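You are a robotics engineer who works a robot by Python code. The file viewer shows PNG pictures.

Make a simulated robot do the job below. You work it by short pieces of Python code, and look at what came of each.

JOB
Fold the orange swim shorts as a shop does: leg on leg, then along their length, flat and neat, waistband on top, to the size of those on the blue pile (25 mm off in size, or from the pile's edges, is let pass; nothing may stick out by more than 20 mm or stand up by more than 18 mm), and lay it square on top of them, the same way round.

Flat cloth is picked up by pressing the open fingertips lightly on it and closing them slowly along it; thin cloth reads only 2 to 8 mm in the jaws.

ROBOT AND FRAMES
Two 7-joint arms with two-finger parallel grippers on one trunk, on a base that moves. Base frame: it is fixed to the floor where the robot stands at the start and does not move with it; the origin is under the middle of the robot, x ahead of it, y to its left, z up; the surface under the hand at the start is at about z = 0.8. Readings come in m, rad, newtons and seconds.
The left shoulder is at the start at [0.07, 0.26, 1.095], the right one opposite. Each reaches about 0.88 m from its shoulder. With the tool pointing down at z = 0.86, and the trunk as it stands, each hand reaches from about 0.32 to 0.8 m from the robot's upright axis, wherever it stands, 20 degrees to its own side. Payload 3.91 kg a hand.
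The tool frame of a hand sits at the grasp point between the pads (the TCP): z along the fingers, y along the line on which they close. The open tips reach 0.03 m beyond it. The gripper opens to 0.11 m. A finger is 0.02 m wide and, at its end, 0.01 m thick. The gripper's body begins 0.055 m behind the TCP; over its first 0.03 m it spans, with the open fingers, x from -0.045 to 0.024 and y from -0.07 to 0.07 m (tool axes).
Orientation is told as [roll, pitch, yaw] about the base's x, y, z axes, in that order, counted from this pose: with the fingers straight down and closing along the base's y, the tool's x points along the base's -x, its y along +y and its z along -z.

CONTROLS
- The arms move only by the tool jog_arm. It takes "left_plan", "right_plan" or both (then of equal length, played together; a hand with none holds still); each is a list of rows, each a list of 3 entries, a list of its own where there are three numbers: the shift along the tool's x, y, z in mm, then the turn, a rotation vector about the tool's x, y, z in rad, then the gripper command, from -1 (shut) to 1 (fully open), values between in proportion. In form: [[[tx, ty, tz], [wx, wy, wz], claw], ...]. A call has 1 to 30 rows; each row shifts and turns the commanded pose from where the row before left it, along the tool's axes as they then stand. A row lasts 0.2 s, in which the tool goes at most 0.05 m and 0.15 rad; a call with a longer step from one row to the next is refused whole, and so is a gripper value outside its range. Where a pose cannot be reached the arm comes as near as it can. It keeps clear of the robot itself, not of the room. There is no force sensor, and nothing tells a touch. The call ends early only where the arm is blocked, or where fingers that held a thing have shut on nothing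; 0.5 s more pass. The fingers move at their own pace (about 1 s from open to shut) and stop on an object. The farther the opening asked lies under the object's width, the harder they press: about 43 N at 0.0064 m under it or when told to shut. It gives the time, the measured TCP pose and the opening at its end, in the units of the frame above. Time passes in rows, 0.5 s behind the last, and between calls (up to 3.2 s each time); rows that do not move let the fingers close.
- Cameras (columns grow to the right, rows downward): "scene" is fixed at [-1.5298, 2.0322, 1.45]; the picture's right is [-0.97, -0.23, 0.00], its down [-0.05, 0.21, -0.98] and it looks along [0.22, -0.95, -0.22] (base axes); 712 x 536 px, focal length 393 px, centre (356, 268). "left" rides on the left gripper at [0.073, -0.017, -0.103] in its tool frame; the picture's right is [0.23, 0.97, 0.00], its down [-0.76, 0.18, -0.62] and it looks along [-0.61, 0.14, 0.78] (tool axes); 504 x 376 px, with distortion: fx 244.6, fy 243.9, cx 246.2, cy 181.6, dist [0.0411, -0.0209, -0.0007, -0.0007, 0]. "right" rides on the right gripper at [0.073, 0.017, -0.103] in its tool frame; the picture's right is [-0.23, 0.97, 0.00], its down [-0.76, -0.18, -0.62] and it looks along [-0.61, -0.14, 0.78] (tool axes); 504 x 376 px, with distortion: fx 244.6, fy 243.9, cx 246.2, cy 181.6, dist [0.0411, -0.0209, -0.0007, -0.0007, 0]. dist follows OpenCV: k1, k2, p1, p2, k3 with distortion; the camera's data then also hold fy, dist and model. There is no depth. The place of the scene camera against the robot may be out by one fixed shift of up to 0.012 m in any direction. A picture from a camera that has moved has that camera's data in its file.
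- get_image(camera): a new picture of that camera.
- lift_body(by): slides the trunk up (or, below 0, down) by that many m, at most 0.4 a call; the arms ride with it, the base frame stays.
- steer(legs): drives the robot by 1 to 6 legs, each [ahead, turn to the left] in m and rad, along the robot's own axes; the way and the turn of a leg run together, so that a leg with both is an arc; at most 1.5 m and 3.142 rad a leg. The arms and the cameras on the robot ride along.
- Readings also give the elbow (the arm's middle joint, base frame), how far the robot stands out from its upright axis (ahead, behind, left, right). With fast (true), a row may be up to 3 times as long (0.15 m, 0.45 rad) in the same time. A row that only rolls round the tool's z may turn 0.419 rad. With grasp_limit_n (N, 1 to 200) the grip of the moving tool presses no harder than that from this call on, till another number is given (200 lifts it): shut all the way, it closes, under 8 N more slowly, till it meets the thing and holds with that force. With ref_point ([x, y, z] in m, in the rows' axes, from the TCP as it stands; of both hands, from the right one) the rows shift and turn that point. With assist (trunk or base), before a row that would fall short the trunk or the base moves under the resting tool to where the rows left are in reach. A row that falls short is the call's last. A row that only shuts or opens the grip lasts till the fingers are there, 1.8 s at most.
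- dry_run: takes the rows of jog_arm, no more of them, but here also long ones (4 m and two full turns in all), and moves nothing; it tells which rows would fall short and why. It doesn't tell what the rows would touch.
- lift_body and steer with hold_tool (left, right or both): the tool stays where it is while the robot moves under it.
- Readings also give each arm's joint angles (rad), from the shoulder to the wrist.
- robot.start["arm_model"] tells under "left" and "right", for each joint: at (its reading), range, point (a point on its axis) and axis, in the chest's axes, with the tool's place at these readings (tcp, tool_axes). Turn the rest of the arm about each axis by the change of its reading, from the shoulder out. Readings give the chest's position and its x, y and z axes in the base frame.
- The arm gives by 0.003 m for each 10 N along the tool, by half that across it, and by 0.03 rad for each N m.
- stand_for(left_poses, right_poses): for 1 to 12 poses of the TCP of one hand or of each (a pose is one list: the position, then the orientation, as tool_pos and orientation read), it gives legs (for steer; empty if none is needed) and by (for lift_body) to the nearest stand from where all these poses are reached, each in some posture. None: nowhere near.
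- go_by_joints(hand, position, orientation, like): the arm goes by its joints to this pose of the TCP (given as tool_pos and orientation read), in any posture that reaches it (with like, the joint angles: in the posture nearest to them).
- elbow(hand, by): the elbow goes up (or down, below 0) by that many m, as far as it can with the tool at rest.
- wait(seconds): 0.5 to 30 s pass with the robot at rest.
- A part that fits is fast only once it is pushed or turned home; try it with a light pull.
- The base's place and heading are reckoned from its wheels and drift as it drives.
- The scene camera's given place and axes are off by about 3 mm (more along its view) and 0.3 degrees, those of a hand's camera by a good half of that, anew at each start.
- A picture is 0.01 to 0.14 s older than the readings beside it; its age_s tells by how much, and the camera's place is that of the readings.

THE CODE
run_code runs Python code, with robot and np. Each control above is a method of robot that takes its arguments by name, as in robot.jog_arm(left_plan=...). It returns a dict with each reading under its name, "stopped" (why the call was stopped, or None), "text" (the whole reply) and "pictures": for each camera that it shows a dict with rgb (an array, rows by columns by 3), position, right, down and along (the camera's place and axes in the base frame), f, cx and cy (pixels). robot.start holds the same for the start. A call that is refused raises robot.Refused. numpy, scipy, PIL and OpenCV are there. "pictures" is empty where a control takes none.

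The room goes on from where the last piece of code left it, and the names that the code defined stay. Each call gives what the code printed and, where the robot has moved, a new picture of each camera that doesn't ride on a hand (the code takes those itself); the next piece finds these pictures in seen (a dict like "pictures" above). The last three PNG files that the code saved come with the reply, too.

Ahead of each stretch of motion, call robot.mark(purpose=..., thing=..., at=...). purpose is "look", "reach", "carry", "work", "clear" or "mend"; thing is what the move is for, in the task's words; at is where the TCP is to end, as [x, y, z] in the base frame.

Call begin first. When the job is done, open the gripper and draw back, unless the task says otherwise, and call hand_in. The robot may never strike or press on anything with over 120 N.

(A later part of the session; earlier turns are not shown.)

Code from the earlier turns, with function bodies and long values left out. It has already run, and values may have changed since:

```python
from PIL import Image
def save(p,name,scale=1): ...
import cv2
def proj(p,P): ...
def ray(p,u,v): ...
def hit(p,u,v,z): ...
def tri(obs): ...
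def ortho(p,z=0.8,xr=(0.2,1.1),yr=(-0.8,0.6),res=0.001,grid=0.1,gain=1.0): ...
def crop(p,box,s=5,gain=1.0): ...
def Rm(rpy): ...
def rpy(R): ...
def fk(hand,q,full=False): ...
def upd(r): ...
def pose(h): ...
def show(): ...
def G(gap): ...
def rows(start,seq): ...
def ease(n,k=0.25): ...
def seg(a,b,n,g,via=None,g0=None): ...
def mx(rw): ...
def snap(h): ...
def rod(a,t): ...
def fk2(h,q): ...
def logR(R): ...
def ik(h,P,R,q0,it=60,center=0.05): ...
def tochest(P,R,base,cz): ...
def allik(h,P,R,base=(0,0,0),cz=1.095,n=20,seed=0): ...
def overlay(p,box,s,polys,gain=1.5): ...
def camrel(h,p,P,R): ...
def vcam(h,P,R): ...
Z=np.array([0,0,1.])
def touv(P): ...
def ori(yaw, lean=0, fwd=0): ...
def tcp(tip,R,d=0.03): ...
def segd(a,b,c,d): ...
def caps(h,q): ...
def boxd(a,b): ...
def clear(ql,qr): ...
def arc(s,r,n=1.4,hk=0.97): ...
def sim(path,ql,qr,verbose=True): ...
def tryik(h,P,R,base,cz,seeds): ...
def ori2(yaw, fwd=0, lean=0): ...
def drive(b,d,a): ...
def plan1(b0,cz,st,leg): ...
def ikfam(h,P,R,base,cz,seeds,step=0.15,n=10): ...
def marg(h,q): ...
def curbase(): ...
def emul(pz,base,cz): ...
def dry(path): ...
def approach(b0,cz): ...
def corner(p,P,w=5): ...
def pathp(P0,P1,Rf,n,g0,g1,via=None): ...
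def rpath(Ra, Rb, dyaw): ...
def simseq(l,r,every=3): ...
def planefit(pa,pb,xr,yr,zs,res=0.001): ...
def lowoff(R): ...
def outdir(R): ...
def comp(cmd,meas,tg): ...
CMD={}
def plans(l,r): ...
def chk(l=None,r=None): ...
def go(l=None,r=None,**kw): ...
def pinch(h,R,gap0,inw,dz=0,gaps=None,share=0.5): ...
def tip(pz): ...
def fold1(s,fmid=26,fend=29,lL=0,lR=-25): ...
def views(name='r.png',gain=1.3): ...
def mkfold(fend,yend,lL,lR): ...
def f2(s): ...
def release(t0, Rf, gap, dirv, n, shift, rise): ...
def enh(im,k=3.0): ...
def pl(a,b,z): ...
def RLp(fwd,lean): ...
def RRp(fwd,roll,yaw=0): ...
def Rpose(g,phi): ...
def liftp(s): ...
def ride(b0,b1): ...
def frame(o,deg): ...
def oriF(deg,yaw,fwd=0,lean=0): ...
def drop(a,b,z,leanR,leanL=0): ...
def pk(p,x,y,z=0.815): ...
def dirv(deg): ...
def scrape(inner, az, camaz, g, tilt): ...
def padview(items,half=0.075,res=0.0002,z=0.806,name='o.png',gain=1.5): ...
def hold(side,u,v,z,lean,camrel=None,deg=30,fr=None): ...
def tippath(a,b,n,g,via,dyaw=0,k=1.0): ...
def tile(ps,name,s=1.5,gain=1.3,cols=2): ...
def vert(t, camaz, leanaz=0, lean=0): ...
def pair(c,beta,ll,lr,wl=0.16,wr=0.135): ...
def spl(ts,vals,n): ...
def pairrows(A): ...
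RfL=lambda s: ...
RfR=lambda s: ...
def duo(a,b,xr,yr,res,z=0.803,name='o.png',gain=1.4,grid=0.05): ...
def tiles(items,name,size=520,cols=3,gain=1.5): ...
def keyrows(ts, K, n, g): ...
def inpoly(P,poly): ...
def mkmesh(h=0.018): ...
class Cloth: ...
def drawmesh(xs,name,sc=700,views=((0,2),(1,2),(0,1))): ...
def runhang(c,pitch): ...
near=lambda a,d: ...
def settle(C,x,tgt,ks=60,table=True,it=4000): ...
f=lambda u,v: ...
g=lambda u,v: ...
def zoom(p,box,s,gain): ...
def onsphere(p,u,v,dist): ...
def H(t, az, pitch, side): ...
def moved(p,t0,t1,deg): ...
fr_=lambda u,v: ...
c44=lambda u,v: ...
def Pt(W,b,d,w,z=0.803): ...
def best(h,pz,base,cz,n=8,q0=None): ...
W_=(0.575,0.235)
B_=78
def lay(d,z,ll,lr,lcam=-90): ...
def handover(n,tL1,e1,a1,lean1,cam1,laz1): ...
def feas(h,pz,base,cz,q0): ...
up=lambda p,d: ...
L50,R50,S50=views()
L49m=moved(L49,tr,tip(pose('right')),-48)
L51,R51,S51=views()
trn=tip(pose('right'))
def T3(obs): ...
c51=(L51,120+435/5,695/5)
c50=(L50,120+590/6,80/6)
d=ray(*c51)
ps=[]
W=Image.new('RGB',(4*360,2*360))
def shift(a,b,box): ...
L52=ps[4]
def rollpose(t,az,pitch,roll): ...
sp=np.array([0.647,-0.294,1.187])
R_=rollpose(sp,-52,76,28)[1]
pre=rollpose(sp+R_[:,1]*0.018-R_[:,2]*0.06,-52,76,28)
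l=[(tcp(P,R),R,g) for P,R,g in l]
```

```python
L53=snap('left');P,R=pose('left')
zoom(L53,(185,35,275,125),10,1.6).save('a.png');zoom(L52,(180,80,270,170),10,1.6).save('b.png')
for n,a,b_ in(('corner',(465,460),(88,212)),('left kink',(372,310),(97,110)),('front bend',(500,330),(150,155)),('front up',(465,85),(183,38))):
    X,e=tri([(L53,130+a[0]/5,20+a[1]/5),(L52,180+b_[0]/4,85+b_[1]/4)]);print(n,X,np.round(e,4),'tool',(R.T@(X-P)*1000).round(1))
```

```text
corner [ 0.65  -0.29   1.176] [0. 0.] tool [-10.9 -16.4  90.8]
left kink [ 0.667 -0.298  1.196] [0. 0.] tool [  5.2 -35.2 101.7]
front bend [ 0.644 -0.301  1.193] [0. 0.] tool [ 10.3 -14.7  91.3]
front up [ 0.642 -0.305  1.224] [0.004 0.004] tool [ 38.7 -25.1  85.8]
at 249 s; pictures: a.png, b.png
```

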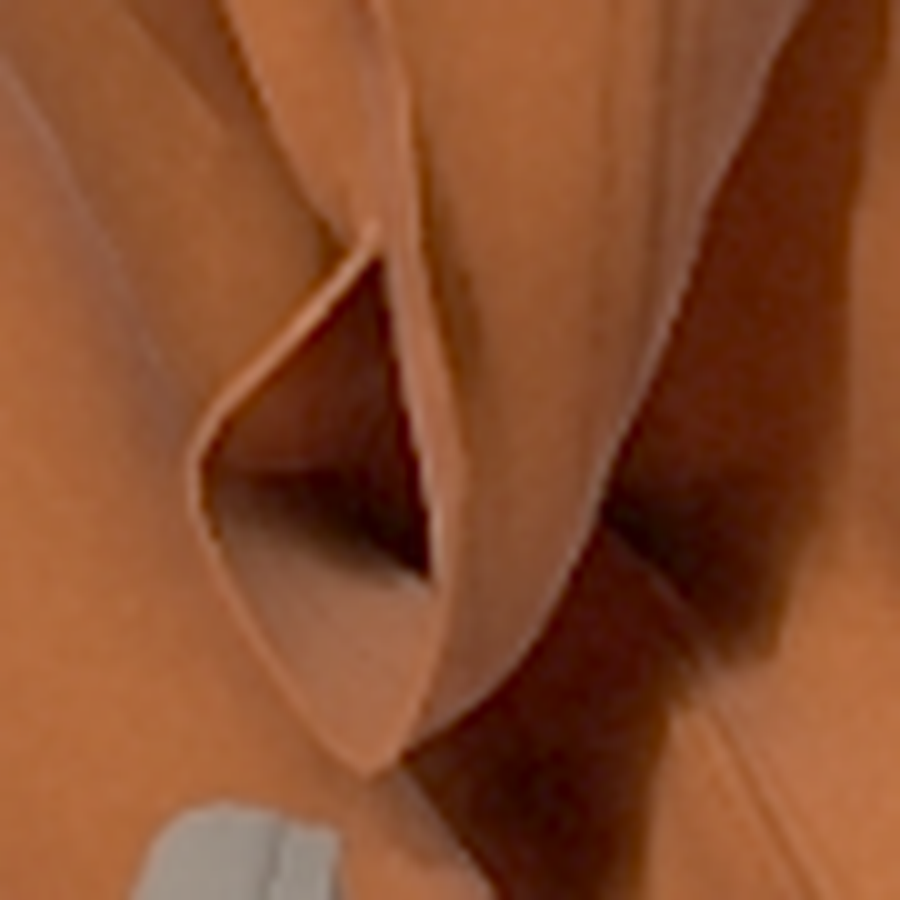

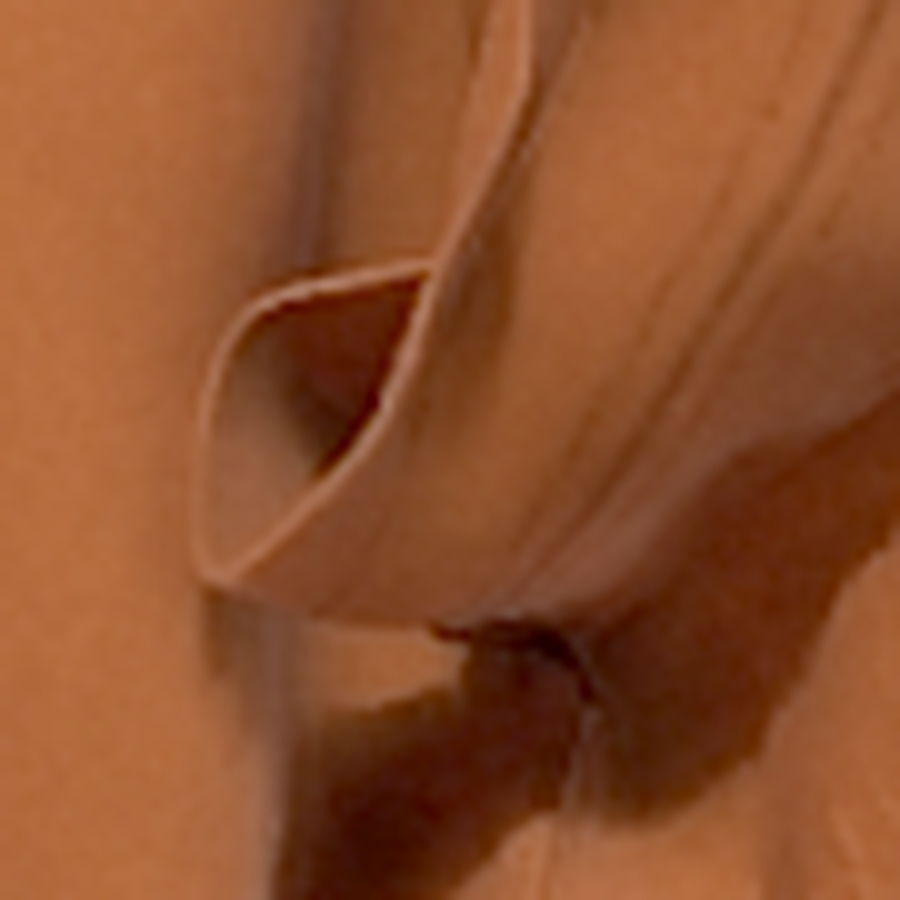

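```python
P0,R0L=CMD['left'];Pm=pose('left')[0]
def toolmove(h,d,n,g0,g1):
    P,R=CMD[h];return [(P+R@(np.array(d)/1000*s),R,G(g0+(g1-g0)*min(1,1.5*s))) for s in ease(n)]
l=toolmove('left',(8,-3.5,56),5,0.04,0.03)
if chk(l):
    go(l);L54=snap('left');zoom(L54,(170,50,310,190),8,1.6).save('a.png');show()
```

```text
every row is in reach
left meas-cmd mm [ 0.621 -0.953 -0.574] rot [-0.002  0.     0.002]
right meas-cmd mm [ 0.666  0.337 -0.171] rot [ 0.002  0.    -0.   ]
left [0.6143, -0.2792, 1.1949] [-1.084, 1.031, 1.091] gap 0.0305 q [1.389, 0.644, -1.939, 1.972, 0.208, -0.227, -2.335] el [0.363, 0.122, 1.348]
right [0.7281, -0.3262, 1.5241] [0.002, -0.628, 0.086] gap 0.0019 q [2.464, -0.072, -2.103, 1.183, -1.232, 0.429, 2.927] el [0.448, -0.546, 1.7]
base [0.0949, -0.4173, 0.224] chest [0.0932, -0.4153, 1.4173] t 250.1 stopped None
at 250 s; pictures: scene, a.png
```

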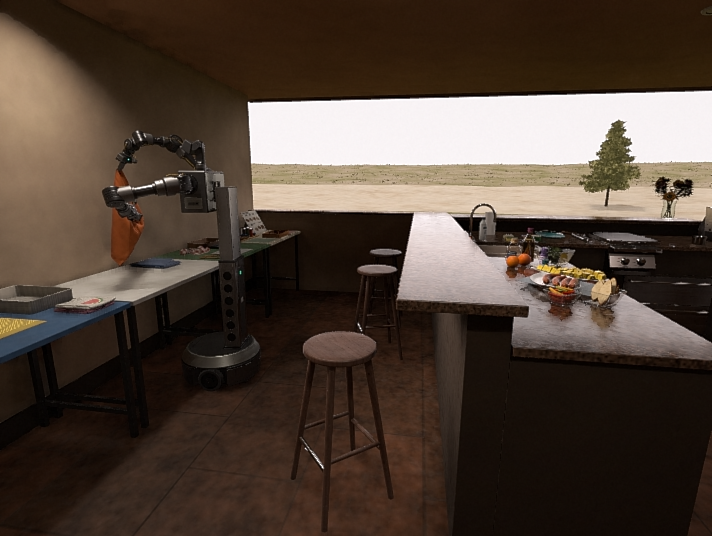

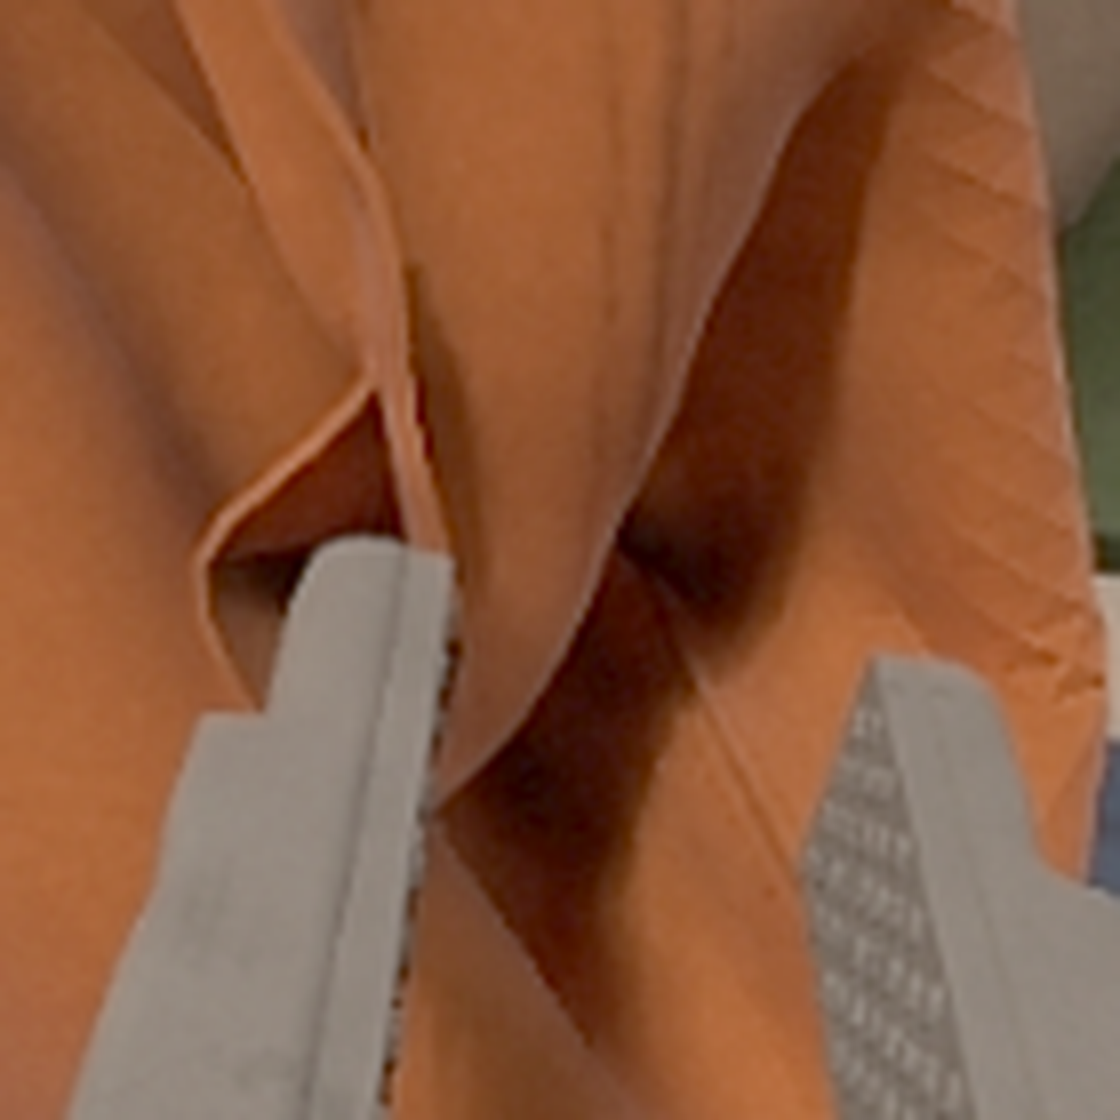

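```python
P,R=CMD['left']
l=[(P+R@(np.array(d)/1000),R,G(0.03)) for d in((-1,-3,0.5),(-1.5,-4.3,3),(-1.5,-4.3,8),(-1.5,-3.5,13))]
go(l);L55=snap('left');zoom(L55,(170,50,310,190),8,1.6).save('a.png')
```

```text
left meas-cmd mm [ 1.817 -1.089 -0.938] rot [-0.002  0.     0.002]
right meas-cmd mm [ 0.866  0.237 -0.271] rot [0.002 0.001 0.   ]
at 254 s; pictures: scene, a.png
```

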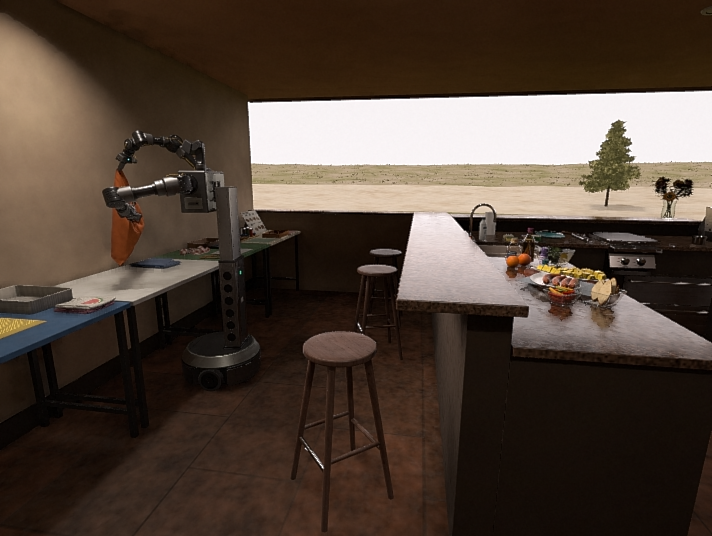

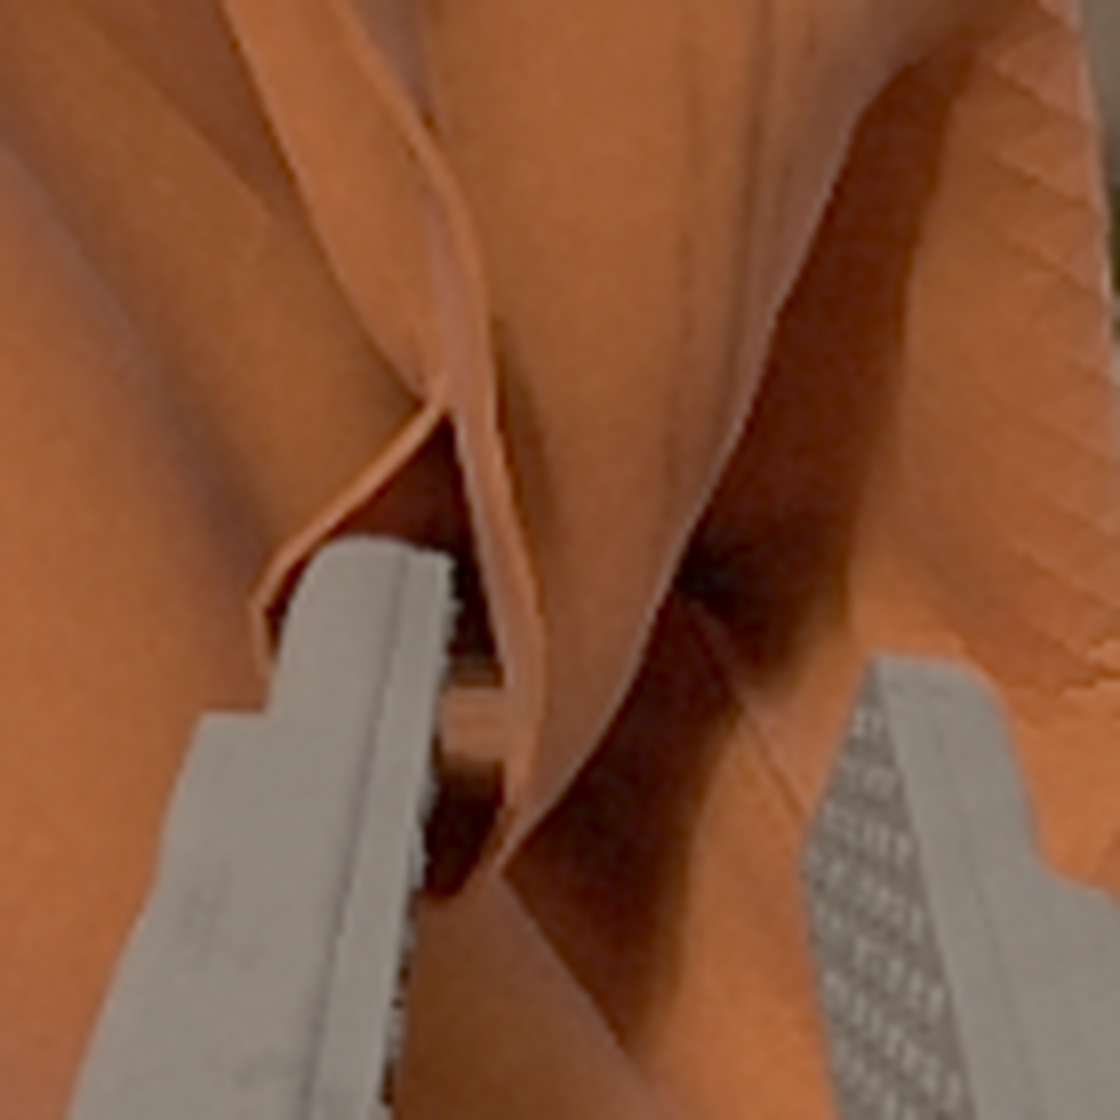

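```python
P,R=CMD['left']
l=[(P+R@(np.array(d)/1000),R,G(g)) for d,g in(((0,1.5,4),0.03),((0,3.5,10),0.03),((0.5,6,16),0.03),((0.5,7,20),0.03))]
go(l);L56=snap('left');zoom(L56,(170,50,310,190),8,1.6).save('a.png')
```

```text
left meas-cmd mm [ 1.349 -1.089 -0.739] rot [-0.001 -0.     0.002]
right meas-cmd mm [ 0.866  0.137 -0.271] rot [0.002 0.001 0.   ]
at 258 s; pictures: scene, a.png
```

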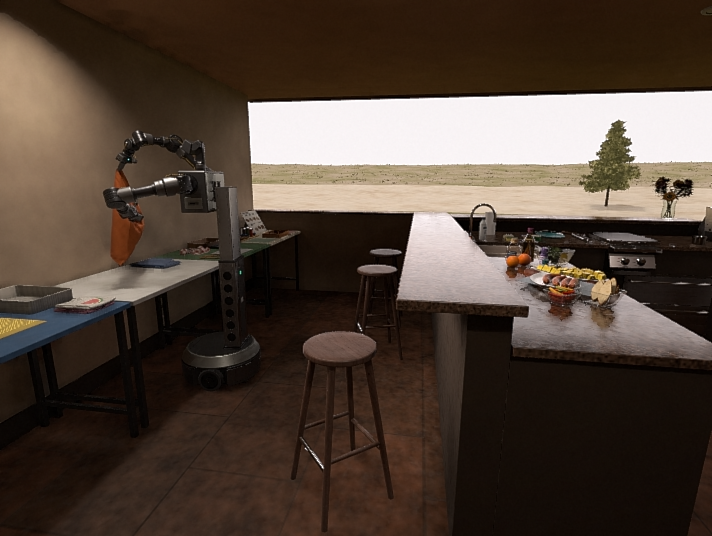

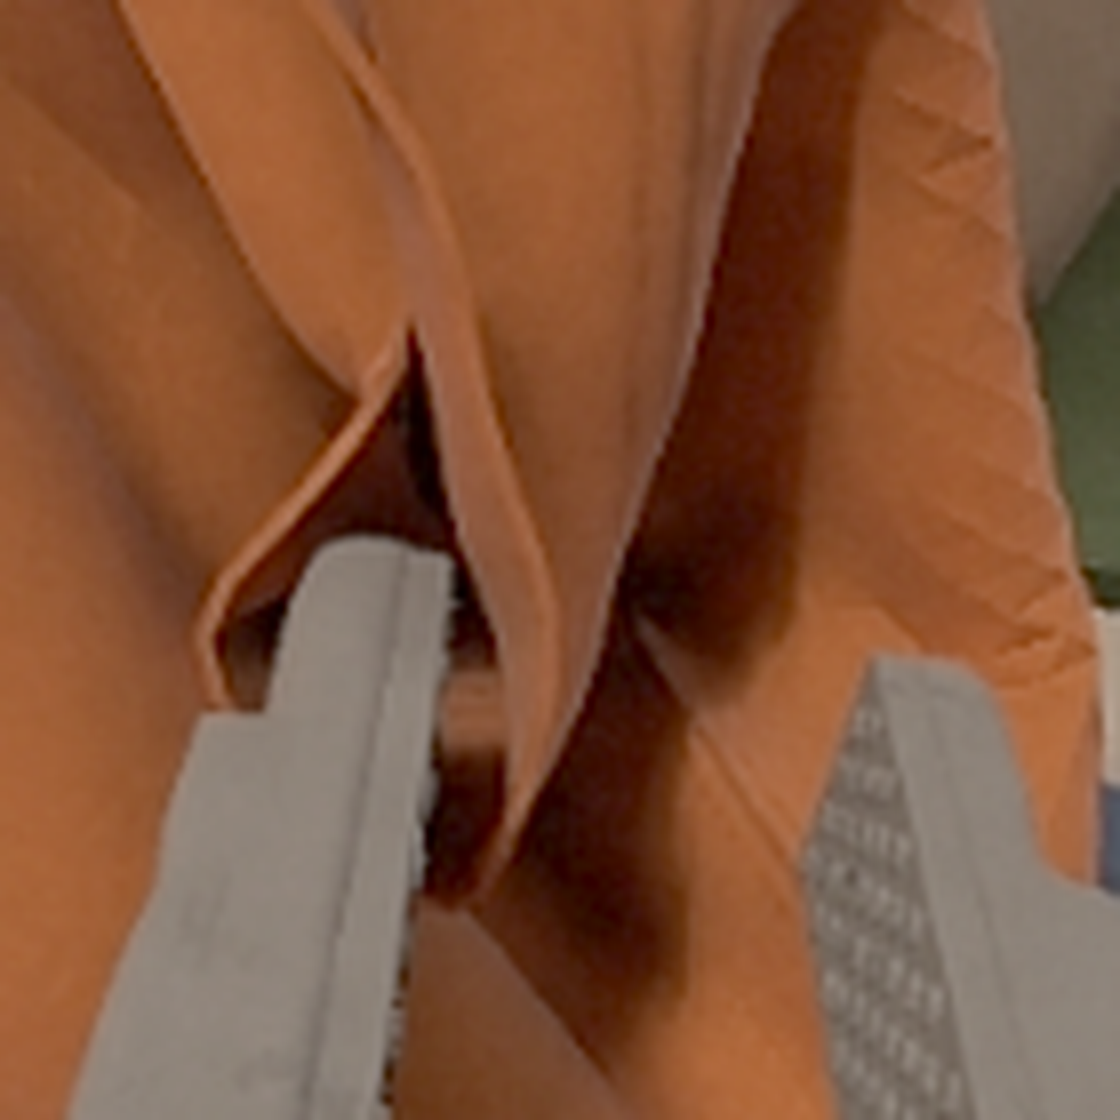

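```python
P,R=CMD['left']
l=[]
for s in(0.4,0.8,1.0):
    R2=R@rod(np.array([0,0,1.]),np.radians(-7*s))
    l.append((P+R@(np.array((3.5,3.5,0))*s/1000),R2,G(0.03)))
go(l);robot.wait(seconds=0.8);L57=snap('left');zoom(L57,(170,50,310,190),8,1.6).save('a.png')
```

```text
left meas-cmd mm [ 1.563 -0.799 -0.944] rot [ 0.    -0.     0.001]
right meas-cmd mm [ 0.866  0.137 -0.271] rot [0.002 0.001 0.   ]
at 261 s; pictures: scene, a.png
```

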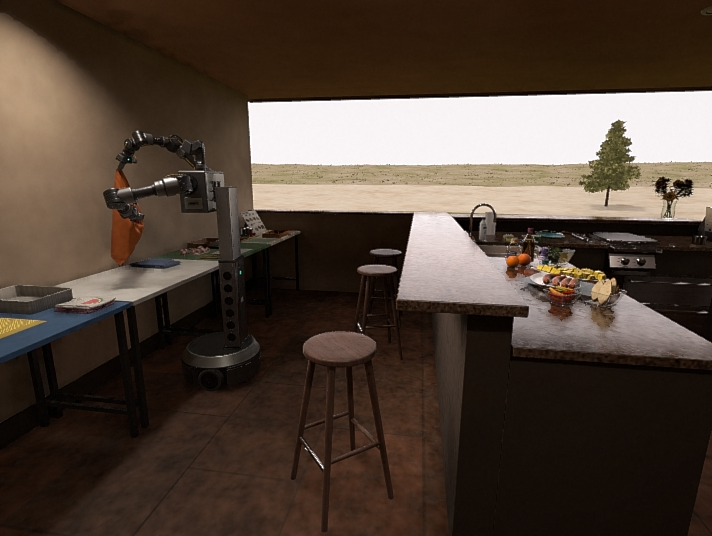

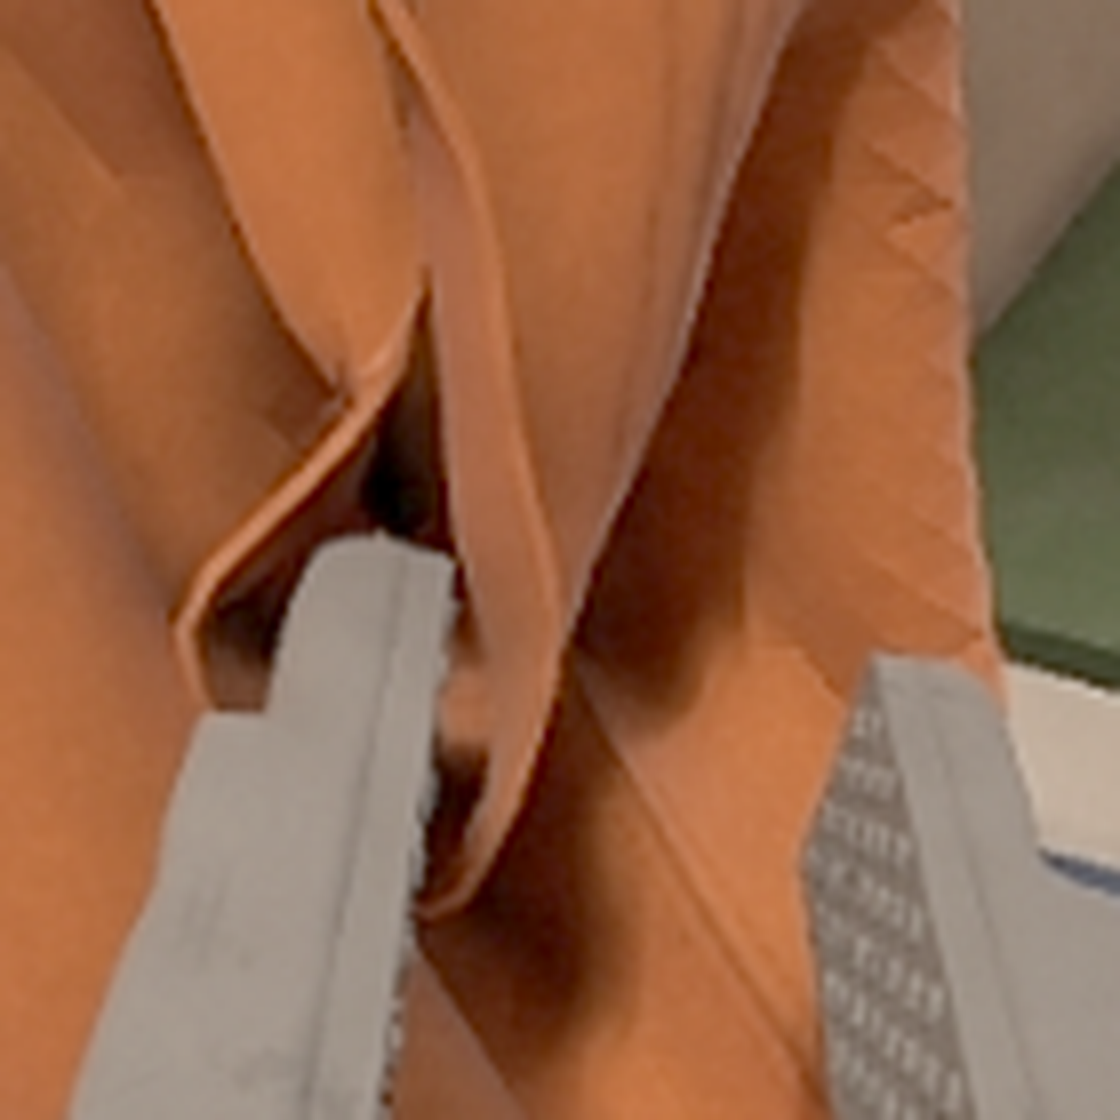

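```python
P,R=CMD['left']
l=[(P+R@(np.array(d)/1000),R,G(0.03)) for d in((3,0,-3),(7.5,0.5,-4),(8.5,1,-1),(8.5,1.5,3))]
go(l);robot.wait(seconds=0.8);L58=snap('left');zoom(L58,(170,50,310,190),8,1.6).save('a.png')
```

```text
left meas-cmd mm [ 1.373 -1.258 -1.196] rot [ 0.    -0.     0.001]
right meas-cmd mm [ 0.866  0.037 -0.271] rot [0.002 0.001 0.   ]
at 263 s; pictures: scene, a.png
```

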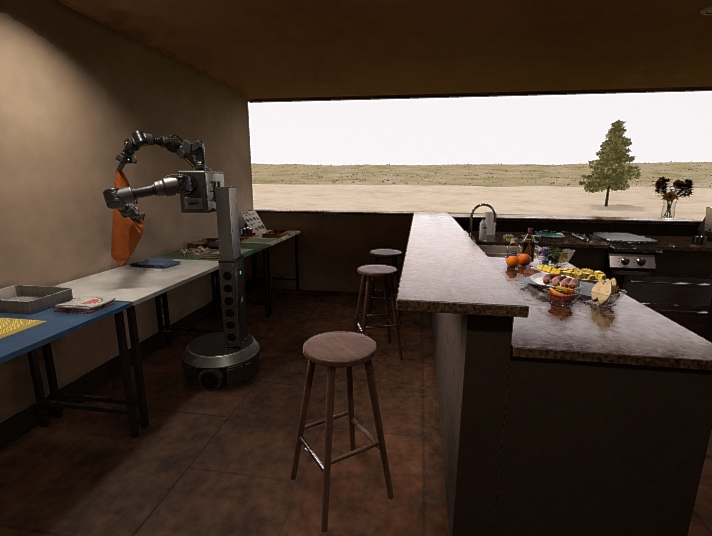

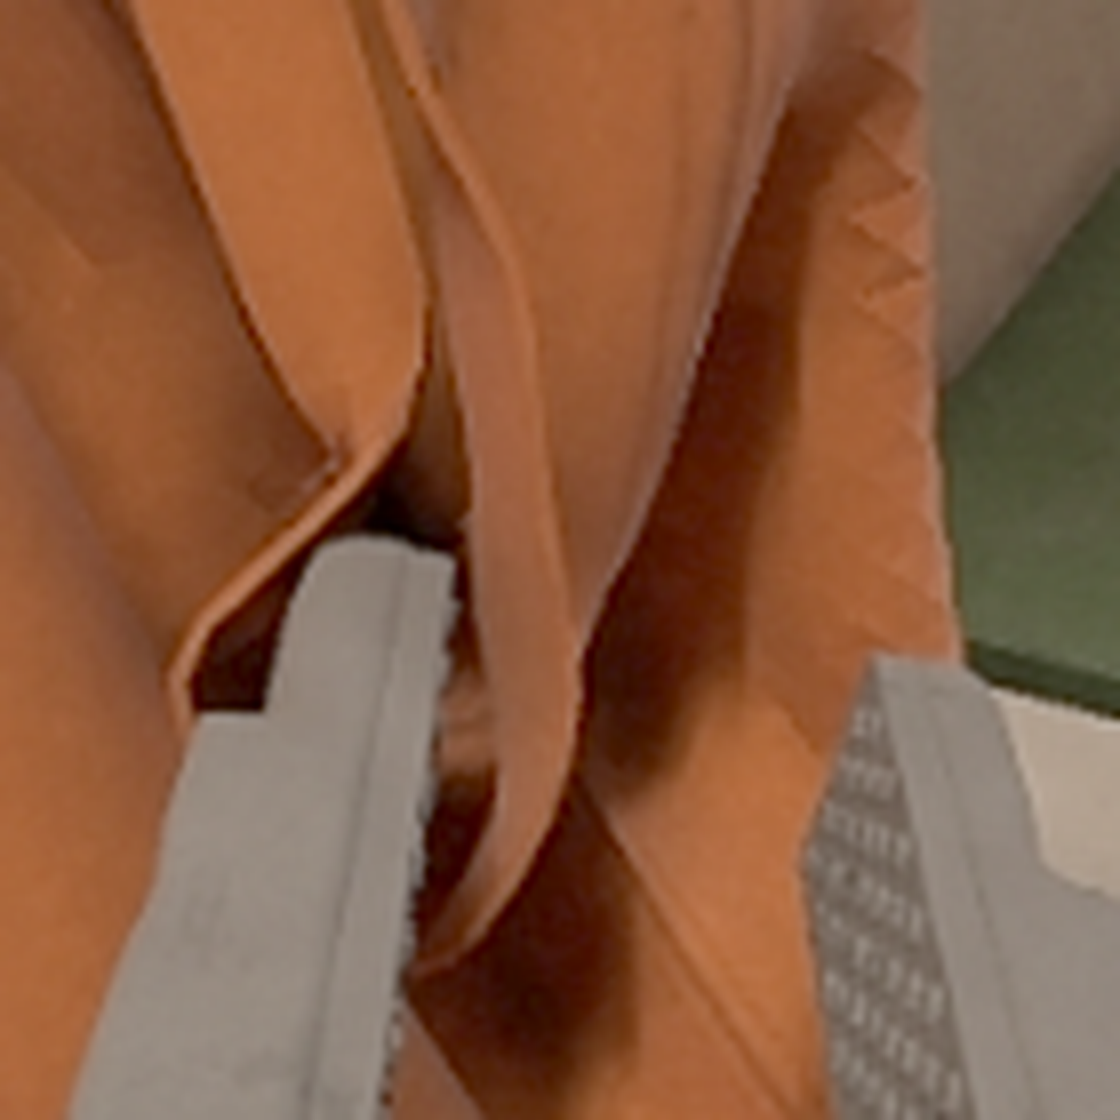

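```python
P,R=CMD['left']
l=[(P+R@(np.array(d)/1000),R,g) for d,g in(((0,0,3),G(0.026)),((0,-1,7),G(0.02)),((0,-2,11),G(0.014)),((0,-3,14),-1),((0,-3,15),-1),((0,-3,15),-1),((0,-3,15),-1))]
go(l);L59=snap('left');zoom(L59,(170,50,310,190),8,1.6).save('a.png');show()
```

```text
left meas-cmd mm [ 1.446 -0.908 -0.81 ] rot [-0.     0.001  0.001]
right meas-cmd mm [ 0.866  0.137 -0.371] rot [0.002 0.001 0.   ]
left [0.6396, -0.3251, 1.1895] [-0.962, 1.134, 1.227] gap 0.0019 q [1.365, 0.508, -1.899, 1.873, 0.183, -0.265, -2.183] el [0.395, 0.083, 1.337]
right [0.7283, -0.3264, 1.5239] [0.003, -0.628, 0.086] gap 0.0019 q [2.464, -0.072, -2.103, 1.182, -1.232, 0.429, 2.927] el [0.448, -0.546, 1.7]
base [0.0949, -0.4173, 0.224] chest [0.0933, -0.4156, 1.4171] t 265.1 stopped None
at 265 s; pictures: scene, a.png
```

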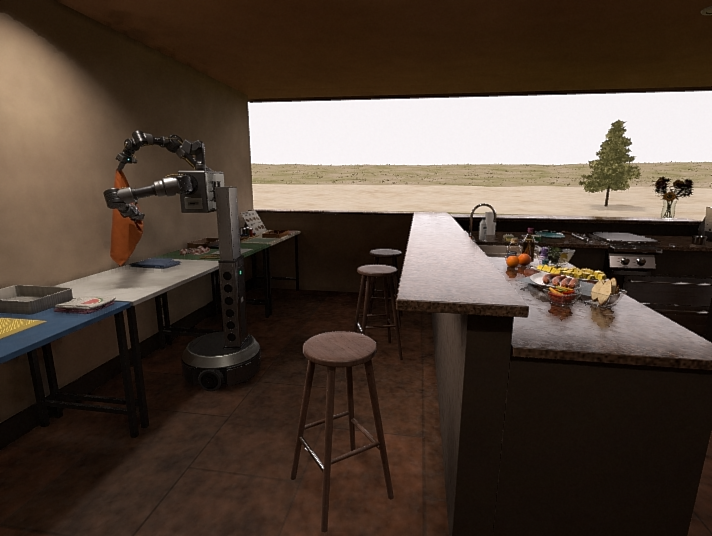

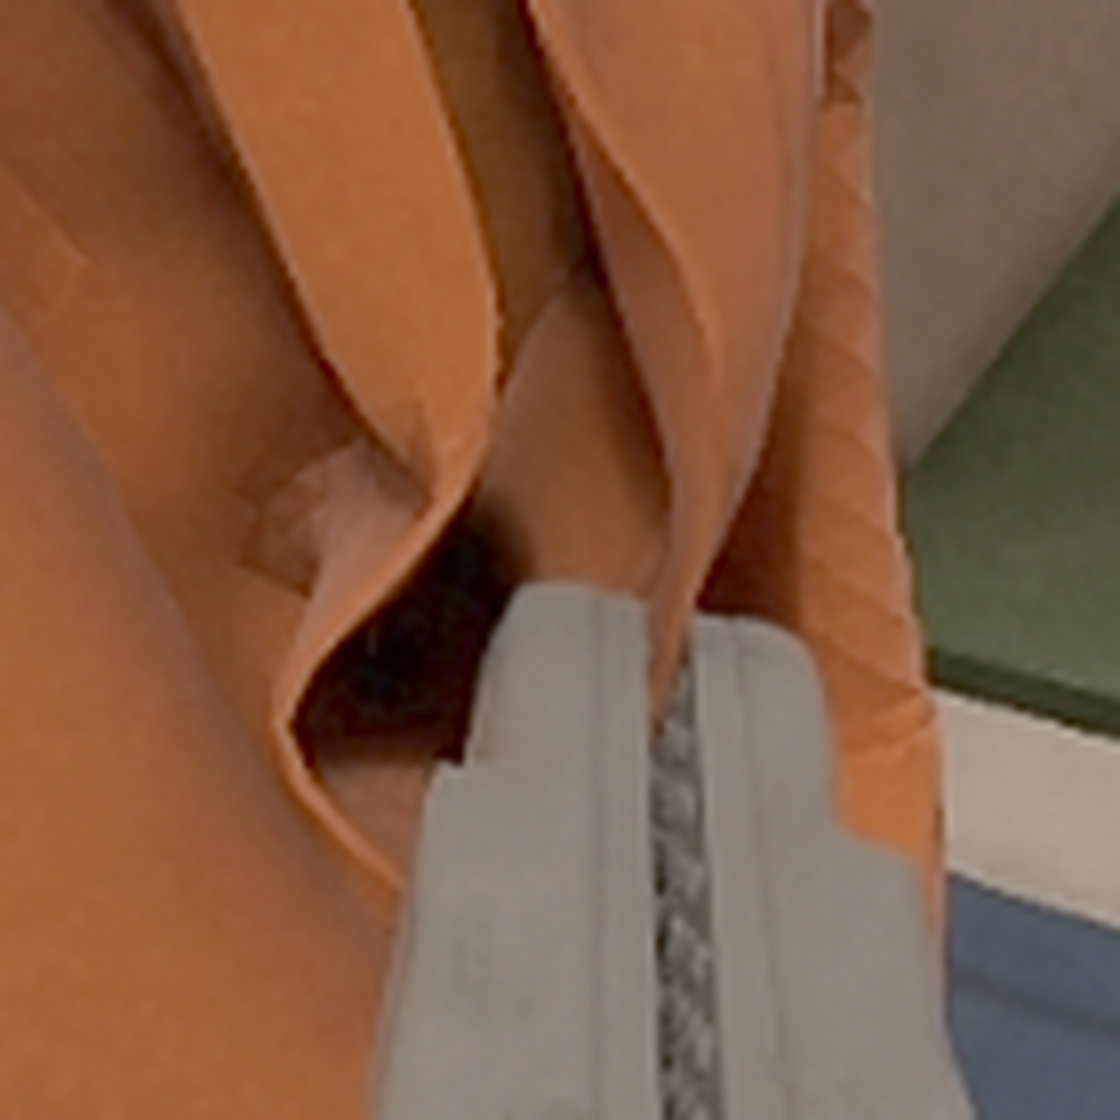

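```python
tL0,tR0=tip(CMD['left']),tip(CMD['right']);rel0=tL0-tR0
e0=np.degrees(np.arctan2(rel0[2],np.hypot(*rel0[:2])));a0=np.degrees(np.arctan2(rel0[1],rel0[0]))%360;print(tL0,tR0,np.linalg.norm(rel0),e0,a0)
def toH1(n,tR1,beta,wid,leanR):
    l=[];r=[];RL=rpath(CMD['left'][1],vert((0,0,0),beta-90,beta-90,12)[1],35);RR=rpath(CMD['right'][1],vert((0,0,0),beta+180,beta-60,leanR)[1],beta+180-185)
    for s in ease(n):
        e=np.radians(e0*(1-s));a=a0+(beta+90-a0)*s-28*np.sin(np.pi*s);rad=np.linalg.norm(rel0)+(wid-np.linalg.norm(rel0))*s
        tr_=tR0+(tR1-tR0)*s;tl_=tr_+rad*(np.cos(e)*dirv(a)+np.sin(e)*Z)
        l.append((tcp(tl_,RL(min(1,1.25*s))),RL(min(1,1.25*s)),-1));r.append((tcp(tr_,RR(s)),RR(s),-1))
    return l,r
l,r=toH1(20,np.array([0.755,-0.43,1.44]),72,0.352,20)
print(tip(l[-1][:2]),mx(rows(CMD['left'],l)),mx(rows(CMD['right'],r)));chk(l,r);w,ql1,qr1=simseq(l,r,3)
W_=(0.575,0.235);B_=78
def laypose(s,z,ll=0,lr=0,lraz=None,wl=0.17,wr=0.19):
    return vert(Pt(W_,B_,s,-wl,z),B_-90,B_,ll),vert(Pt(W_,B_,s,wr,z),B_+180,B_-40 if lraz is None else lraz,lr)
for bx,by,h1,h2 in((0.0,-0.2,8,50),(0.0,-0.22,12,55)):
    b1=(bx,by,np.radians(h1));b2=(bx,by,np.radians(h2));print(bx,by)
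    path=[('td',b1,1.26,*laypose(0.55,1.28,0,15)),('a',b1,1.26,*laypose(0.42,1.19,0,15)),('m',b1,1.26,*laypose(0.28,1.08,0,20)),('m2',b2,1.26,*laypose(0.28,1.08,0,20)),('m3',b2,1.16,*laypose(0.28,1.08,0,20)),('b',b2,1.16,*laypose(0.12,0.94,0,20)),('e',b2,1.16,*laypose(0.01,0.81,5,22)),('e2',b2,1.16,*laypose(-0.02,0.81,5,25))]
    sim(path,ql1,qr1)
```

```text
[ 0.656 -0.347  1.183] [ 0.745 -0.325  1.5  ] 0.32992859462690594 -73.87419642599531 193.97505240673811
[ 0.42  -0.321  1.44 ] (np.float64(67.88162002339072), np.float64(2.492945977192446)) (np.float64(36.39661893637924), np.float64(2.9655037471734884))
Traceback (most recent call last):
  File "code130", line 11, in <module>
    print(tip(l[-1][:2]),mx(rows(CMD['left'],l)),mx(rows(CMD['right'],r)));chk(l,r);w,ql1,qr1=simseq(l,r,3)
                                                                           ~~~^^^^^
  File "code24", line 15, in chk
    t=robot.dry_run(**plans(l,r))['text'];print(t);return t.startswith('every')
      ~~~~~~~~~~~~~^^^^^^^^^^^^^^
Refused: row 12 goes too far
at 265 s; pictures: scene
```

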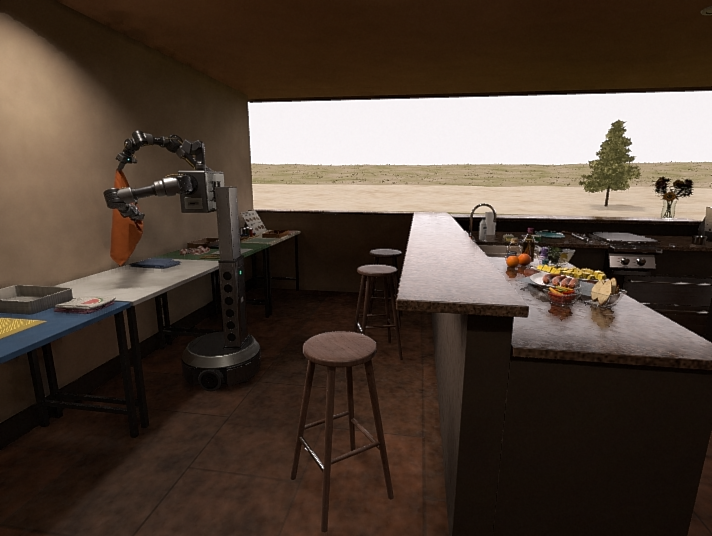

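```python
def toH1(n,tR1,beta,wid,leanR):
    l=[];r=[];RL=rpath(CMD['left'][1],vert((0,0,0),beta-90,beta-90,12)[1],np.radians(30));RR=rpath(CMD['right'][1],vert((0,0,0),beta+180,beta-60,leanR)[1],np.radians(beta+180-185))
    for s in ease(n):
        e=np.radians(e0*(1-s));a=a0+(beta+90-a0)*s-28*np.sin(np.pi*s);rad=np.linalg.norm(rel0)+(wid-np.linalg.norm(rel0))*s
        tr_=tR0+(tR1-tR0)*s;tl_=tr_+rad*(np.cos(e)*dirv(a)+np.sin(e)*Z)
        l.append((tcp(tl_,RL(min(1,1.25*s))),RL(min(1,1.25*s)),-1));r.append((tcp(tr_,RR(s)),RR(s),-1))
    return l,r
l,r=toH1(20,np.array([0.755,-0.43,1.44]),72,0.352,20)
print(tip(l[-1][:2]),mx(rows(CMD['left'],l)),mx(rows(CMD['right'],r)));chk(l,r);w,ql1,qr1=simseq(l,r,3)
W_=(0.575,0.235);B_=78
def laypose(s,z,ll=0,lr=0,lraz=None,wl=0.17,wr=0.19):
    return vert(Pt(W_,B_,s,-wl,z),B_-90,B_,ll),vert(Pt(W_,B_,s,wr,z),B_+180,B_-40 if lraz is None else lraz,lr)
for bx,by,h1,h2 in((0.0,-0.2,8,50),(0.0,-0.22,12,55)):
    b1=(bx,by,np.radians(h1));b2=(bx,by,np.radians(h2));print(bx,by)
    path=[('td',b1,1.26,*laypose(0.55,1.28,0,15)),('a',b1,1.26,*laypose(0.42,1.19,0,15)),('m',b1,1.26,*laypose(0.28,1.08,0,20)),('m2',b2,1.26,*laypose(0.28,1.08,0,20)),('m3',b2,1.16,*laypose(0.28,1.08,0,20)),('b',b2,1.16,*laypose(0.12,0.94,0,20)),('e',b2,1.16,*laypose(0.01,0.81,5,22)),('e2',b2,1.16,*laypose(-0.02,0.81,5,25))]
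    sim(path,ql1,qr1)
```

```text
[ 0.42  -0.321  1.44 ] (np.float64(31.586350295657777), np.float64(0.10888506738758993)) (np.float64(7.65642723468329), np.float64(0.07321409222274083))
every row is in reach
 0 L 0.000 0.00 [ 1.25  0.55 -1.71  1.92  0.02 -0.31 -2.23] R 0.000 0.00 [ 2.39 -0.04 -1.92  1.12 -1.4   0.3   2.82] arm 0.229 chest 0.209
 3 L 0.000 0.00 [ 1.25  0.59 -1.56  2.17 -0.32 -0.65 -1.96] R 0.000 0.00 [ 2.38  0.01 -1.93  1.16 -1.36  0.35  2.68] arm 0.221 chest 0.209
 6 L 0.000 0.00 [ 1.68  0.52 -1.68  2.42 -0.93 -0.73 -0.96] R 0.000 0.00 [ 2.38  0.07 -1.97  1.19 -1.32  0.44  2.45] arm 0.220 chest 0.160
 9 L 0.000 0.00 [ 2.09  0.45 -1.8   2.48 -1.06 -0.32 -0.42] R 0.000 0.00 [ 2.38  0.1  -2.03  1.19 -1.29  0.52  2.22] arm 0.203 chest 0.135
12 L 0.000 0.00 [ 2.31  0.41 -1.74  2.37 -1.11  0.19 -0.2 ] R 0.000 0.00 [ 2.38  0.12 -2.08  1.2  -1.28  0.58  1.98] arm 0.184 chest 0.135
15 L 0.000 0.00 [ 2.46  0.31 -1.64  2.22 -1.13  0.58 -0.04] R 0.000 0.00 [ 2.38  0.15 -2.11  1.24 -1.27  0.59  1.75] arm 0.175 chest 0.145
18 L 0.000 0.00 [ 2.56  0.22 -1.56  2.11 -1.14  0.71  0.01] R 0.000 0.00 [ 2.38  0.17 -2.12  1.27 -1.27  0.57  1.61] arm 0.156 chest 0.117
19 L 0.000 0.00 [ 2.57  0.21 -1.55  2.09 -1.14  0.73  0.01] R 0.000 0.00 [ 2.38  0.17 -2.12  1.28 -1.27  0.56  1.6 ] arm 0.152 chest 0.115
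0.0 -0.2
td L 0.000 0.00 [ 2.63 -0.19 -1.58  1.69 -1.06  0.98  0.24] R 0.000 0.00 [ 2.4   0.36 -2.16  1.3  -1.27  0.71  1.26] arm 0.089 chest 0.085
a L 0.000 0.00 [ 2.39  0.09 -1.64  2.13 -1.07  0.68  0.27] R 0.000 0.00 [ 2.15  0.14 -2.05  1.16 -1.2   0.56  1.42] arm 0.172 chest 0.126
m L 0.000 0.00 [ 2.17  0.38 -1.87  2.36 -1.13  0.34  0.05] R 0.000 0.00 [ 1.86 -0.17 -1.97  0.73 -1.13  0.37  1.38] arm 0.169 chest 0.153
m2 L 0.000 0.00 [ 2.16 -0.37 -1.81  1.6  -1.08  0.54 -0.62] R 0.000 0.00 [ 2.11  1.06 -1.99  1.87 -1.36 -0.03  1.86] arm 0.169 chest 0.143
m3 L 0.000 0.00 [ 2.4  -0.34 -1.79  1.51 -1.06  0.8  -0.68] R 0.000 0.00 [ 2.4   0.96 -2.13  1.78 -1.42  0.19  1.82] arm 0.169 chest 0.151
b L 0.000 0.00 [ 1.99 -0.23 -2.01  1.32 -1.14  0.52 -1.07] R 0.000 0.00 [ 1.85  0.66 -1.93  1.3  -1.22 -0.    1.74] arm 0.169 chest 0.210
e L 0.000 0.00 [ 1.63 -0.26 -2.08  0.84 -1.21  0.3  -1.5 ] R 0.000 0.00 [ 1.49  0.24 -1.82  0.44 -1.04  0.03  1.35] arm 0.166 chest 0.231
e2 L 0.000 0.00 [ 1.61 -0.3  -2.16  0.64 -1.21  0.4  -1.63] R 0.000 0.00 [ 1.49  0.11 -2.29  0.31 -0.82  0.38  1.63] arm 0.148 chest 0.226
0.0 -0.22
td L 0.000 0.00 [ 2.64 -0.19 -1.57  1.7  -1.06  0.98  0.18] R 0.000 0.00 [ 2.42  0.43 -2.15  1.38 -1.29  0.67  1.33] arm 0.099 chest 0.079
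a L 0.000 0.00 [ 2.39  0.08 -1.65  2.11 -1.07  0.68  0.19] R 0.000 0.00 [ 2.17  0.2  -2.04  1.23 -1.21  0.52  1.49] arm 0.172 chest 0.128
m L 0.000 0.00 [ 2.16  0.36 -1.89  2.3  -1.13  0.35 -0.06] R 0.000 0.00 [ 1.86 -0.1  -1.94  0.82 -1.15  0.31  1.43] arm 0.169 chest 0.166
m2 L 0.016 0.02 [ 1.97 -0.38 -1.59  1.46 -1.45  0.41 -0.88] R 0.000 0.00 [ 2.15  1.15 -2.01  1.9  -1.41 -0.05  1.89] arm 0.182 chest 0.155
m3 L 0.003 0.01 [ 2.38 -0.38 -1.78  1.43 -1.09  0.81 -0.8 ] R 0.000 0.00 [ 2.5   1.03 -2.22  1.81 -1.45  0.18  1.85] arm 0.171 chest 0.151
b L 0.000 0.00 [ 1.98 -0.35 -2.05  1.15 -1.14  0.6  -1.21] R 0.000 0.00 [ 1.87  0.75 -1.94  1.35 -1.24 -0.02  1.77] arm 0.169 chest 0.197
e L 0.011 0.01 [ 1.62 -0.38 -2.19  0.66 -1.16  0.43 -1.6 ] R 0.000 0.00 [ 1.49  0.38 -1.75  0.57 -1.05 -0.05  1.39] arm 0.177 chest 0.214
e2 L 0.014 0.04 [ 1.71 -0.38 -2.55  0.79 -0.76  0.67 -1.3 ] R 0.000 0.00 [ 1.48  0.23 -1.95  0.32 -0.95  0.14  1.41] arm 0.182 chest 0.217
at 265 s; pictures: scene
```

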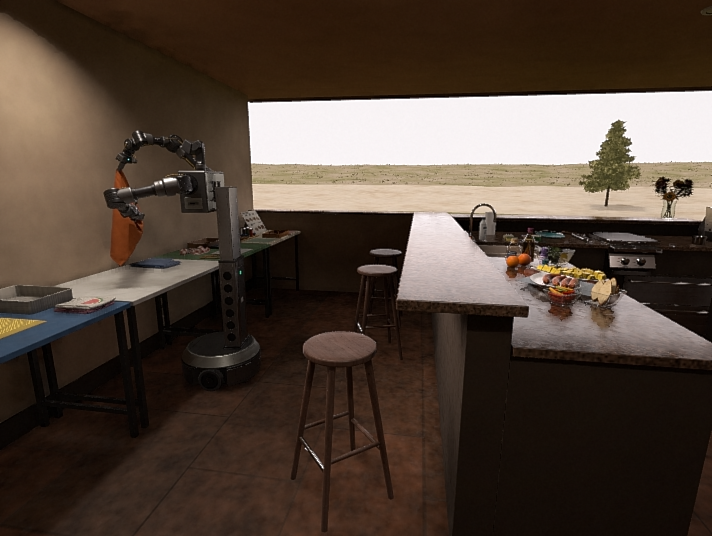

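```python
robot.mark(purpose='mend',thing='orange swim shorts: spread the waistband between both hands',at=l[-1][0].round(3).tolist())
go(l,r);show();robot.wait(seconds=1.0);L60,R60,S60=views();zoom(S60,(90,150,200,290),8,1.5).save('s.png')
```

```text
left meas-cmd mm [ 2.204 -2.801 -0.544] rot [ 0.001 -0.009  0.007]
right meas-cmd mm [-1.864  1.133  1.509] rot [0.005 0.014 0.   ]
left [0.4165, -0.3221, 1.4688] [-0.004, 0.218, 2.834] gap 0.0019 q [2.702, 0.185, -1.735, 2.093, -0.916, 0.742, 0.047] el [0.256, -0.071, 1.757]
right [0.7431, -0.431, 1.4697] [-0.29, -0.173, 1.281] gap 0.0022 q [2.429, 0.152, -2.231, 1.297, -1.155, 0.648, 1.648] el [0.481, -0.628, 1.691]
base [0.0949, -0.4173, 0.224] chest [0.093, -0.4154, 1.4176] t 269.6 stopped None
at 272 s; pictures: scene, r.png, s.png
```

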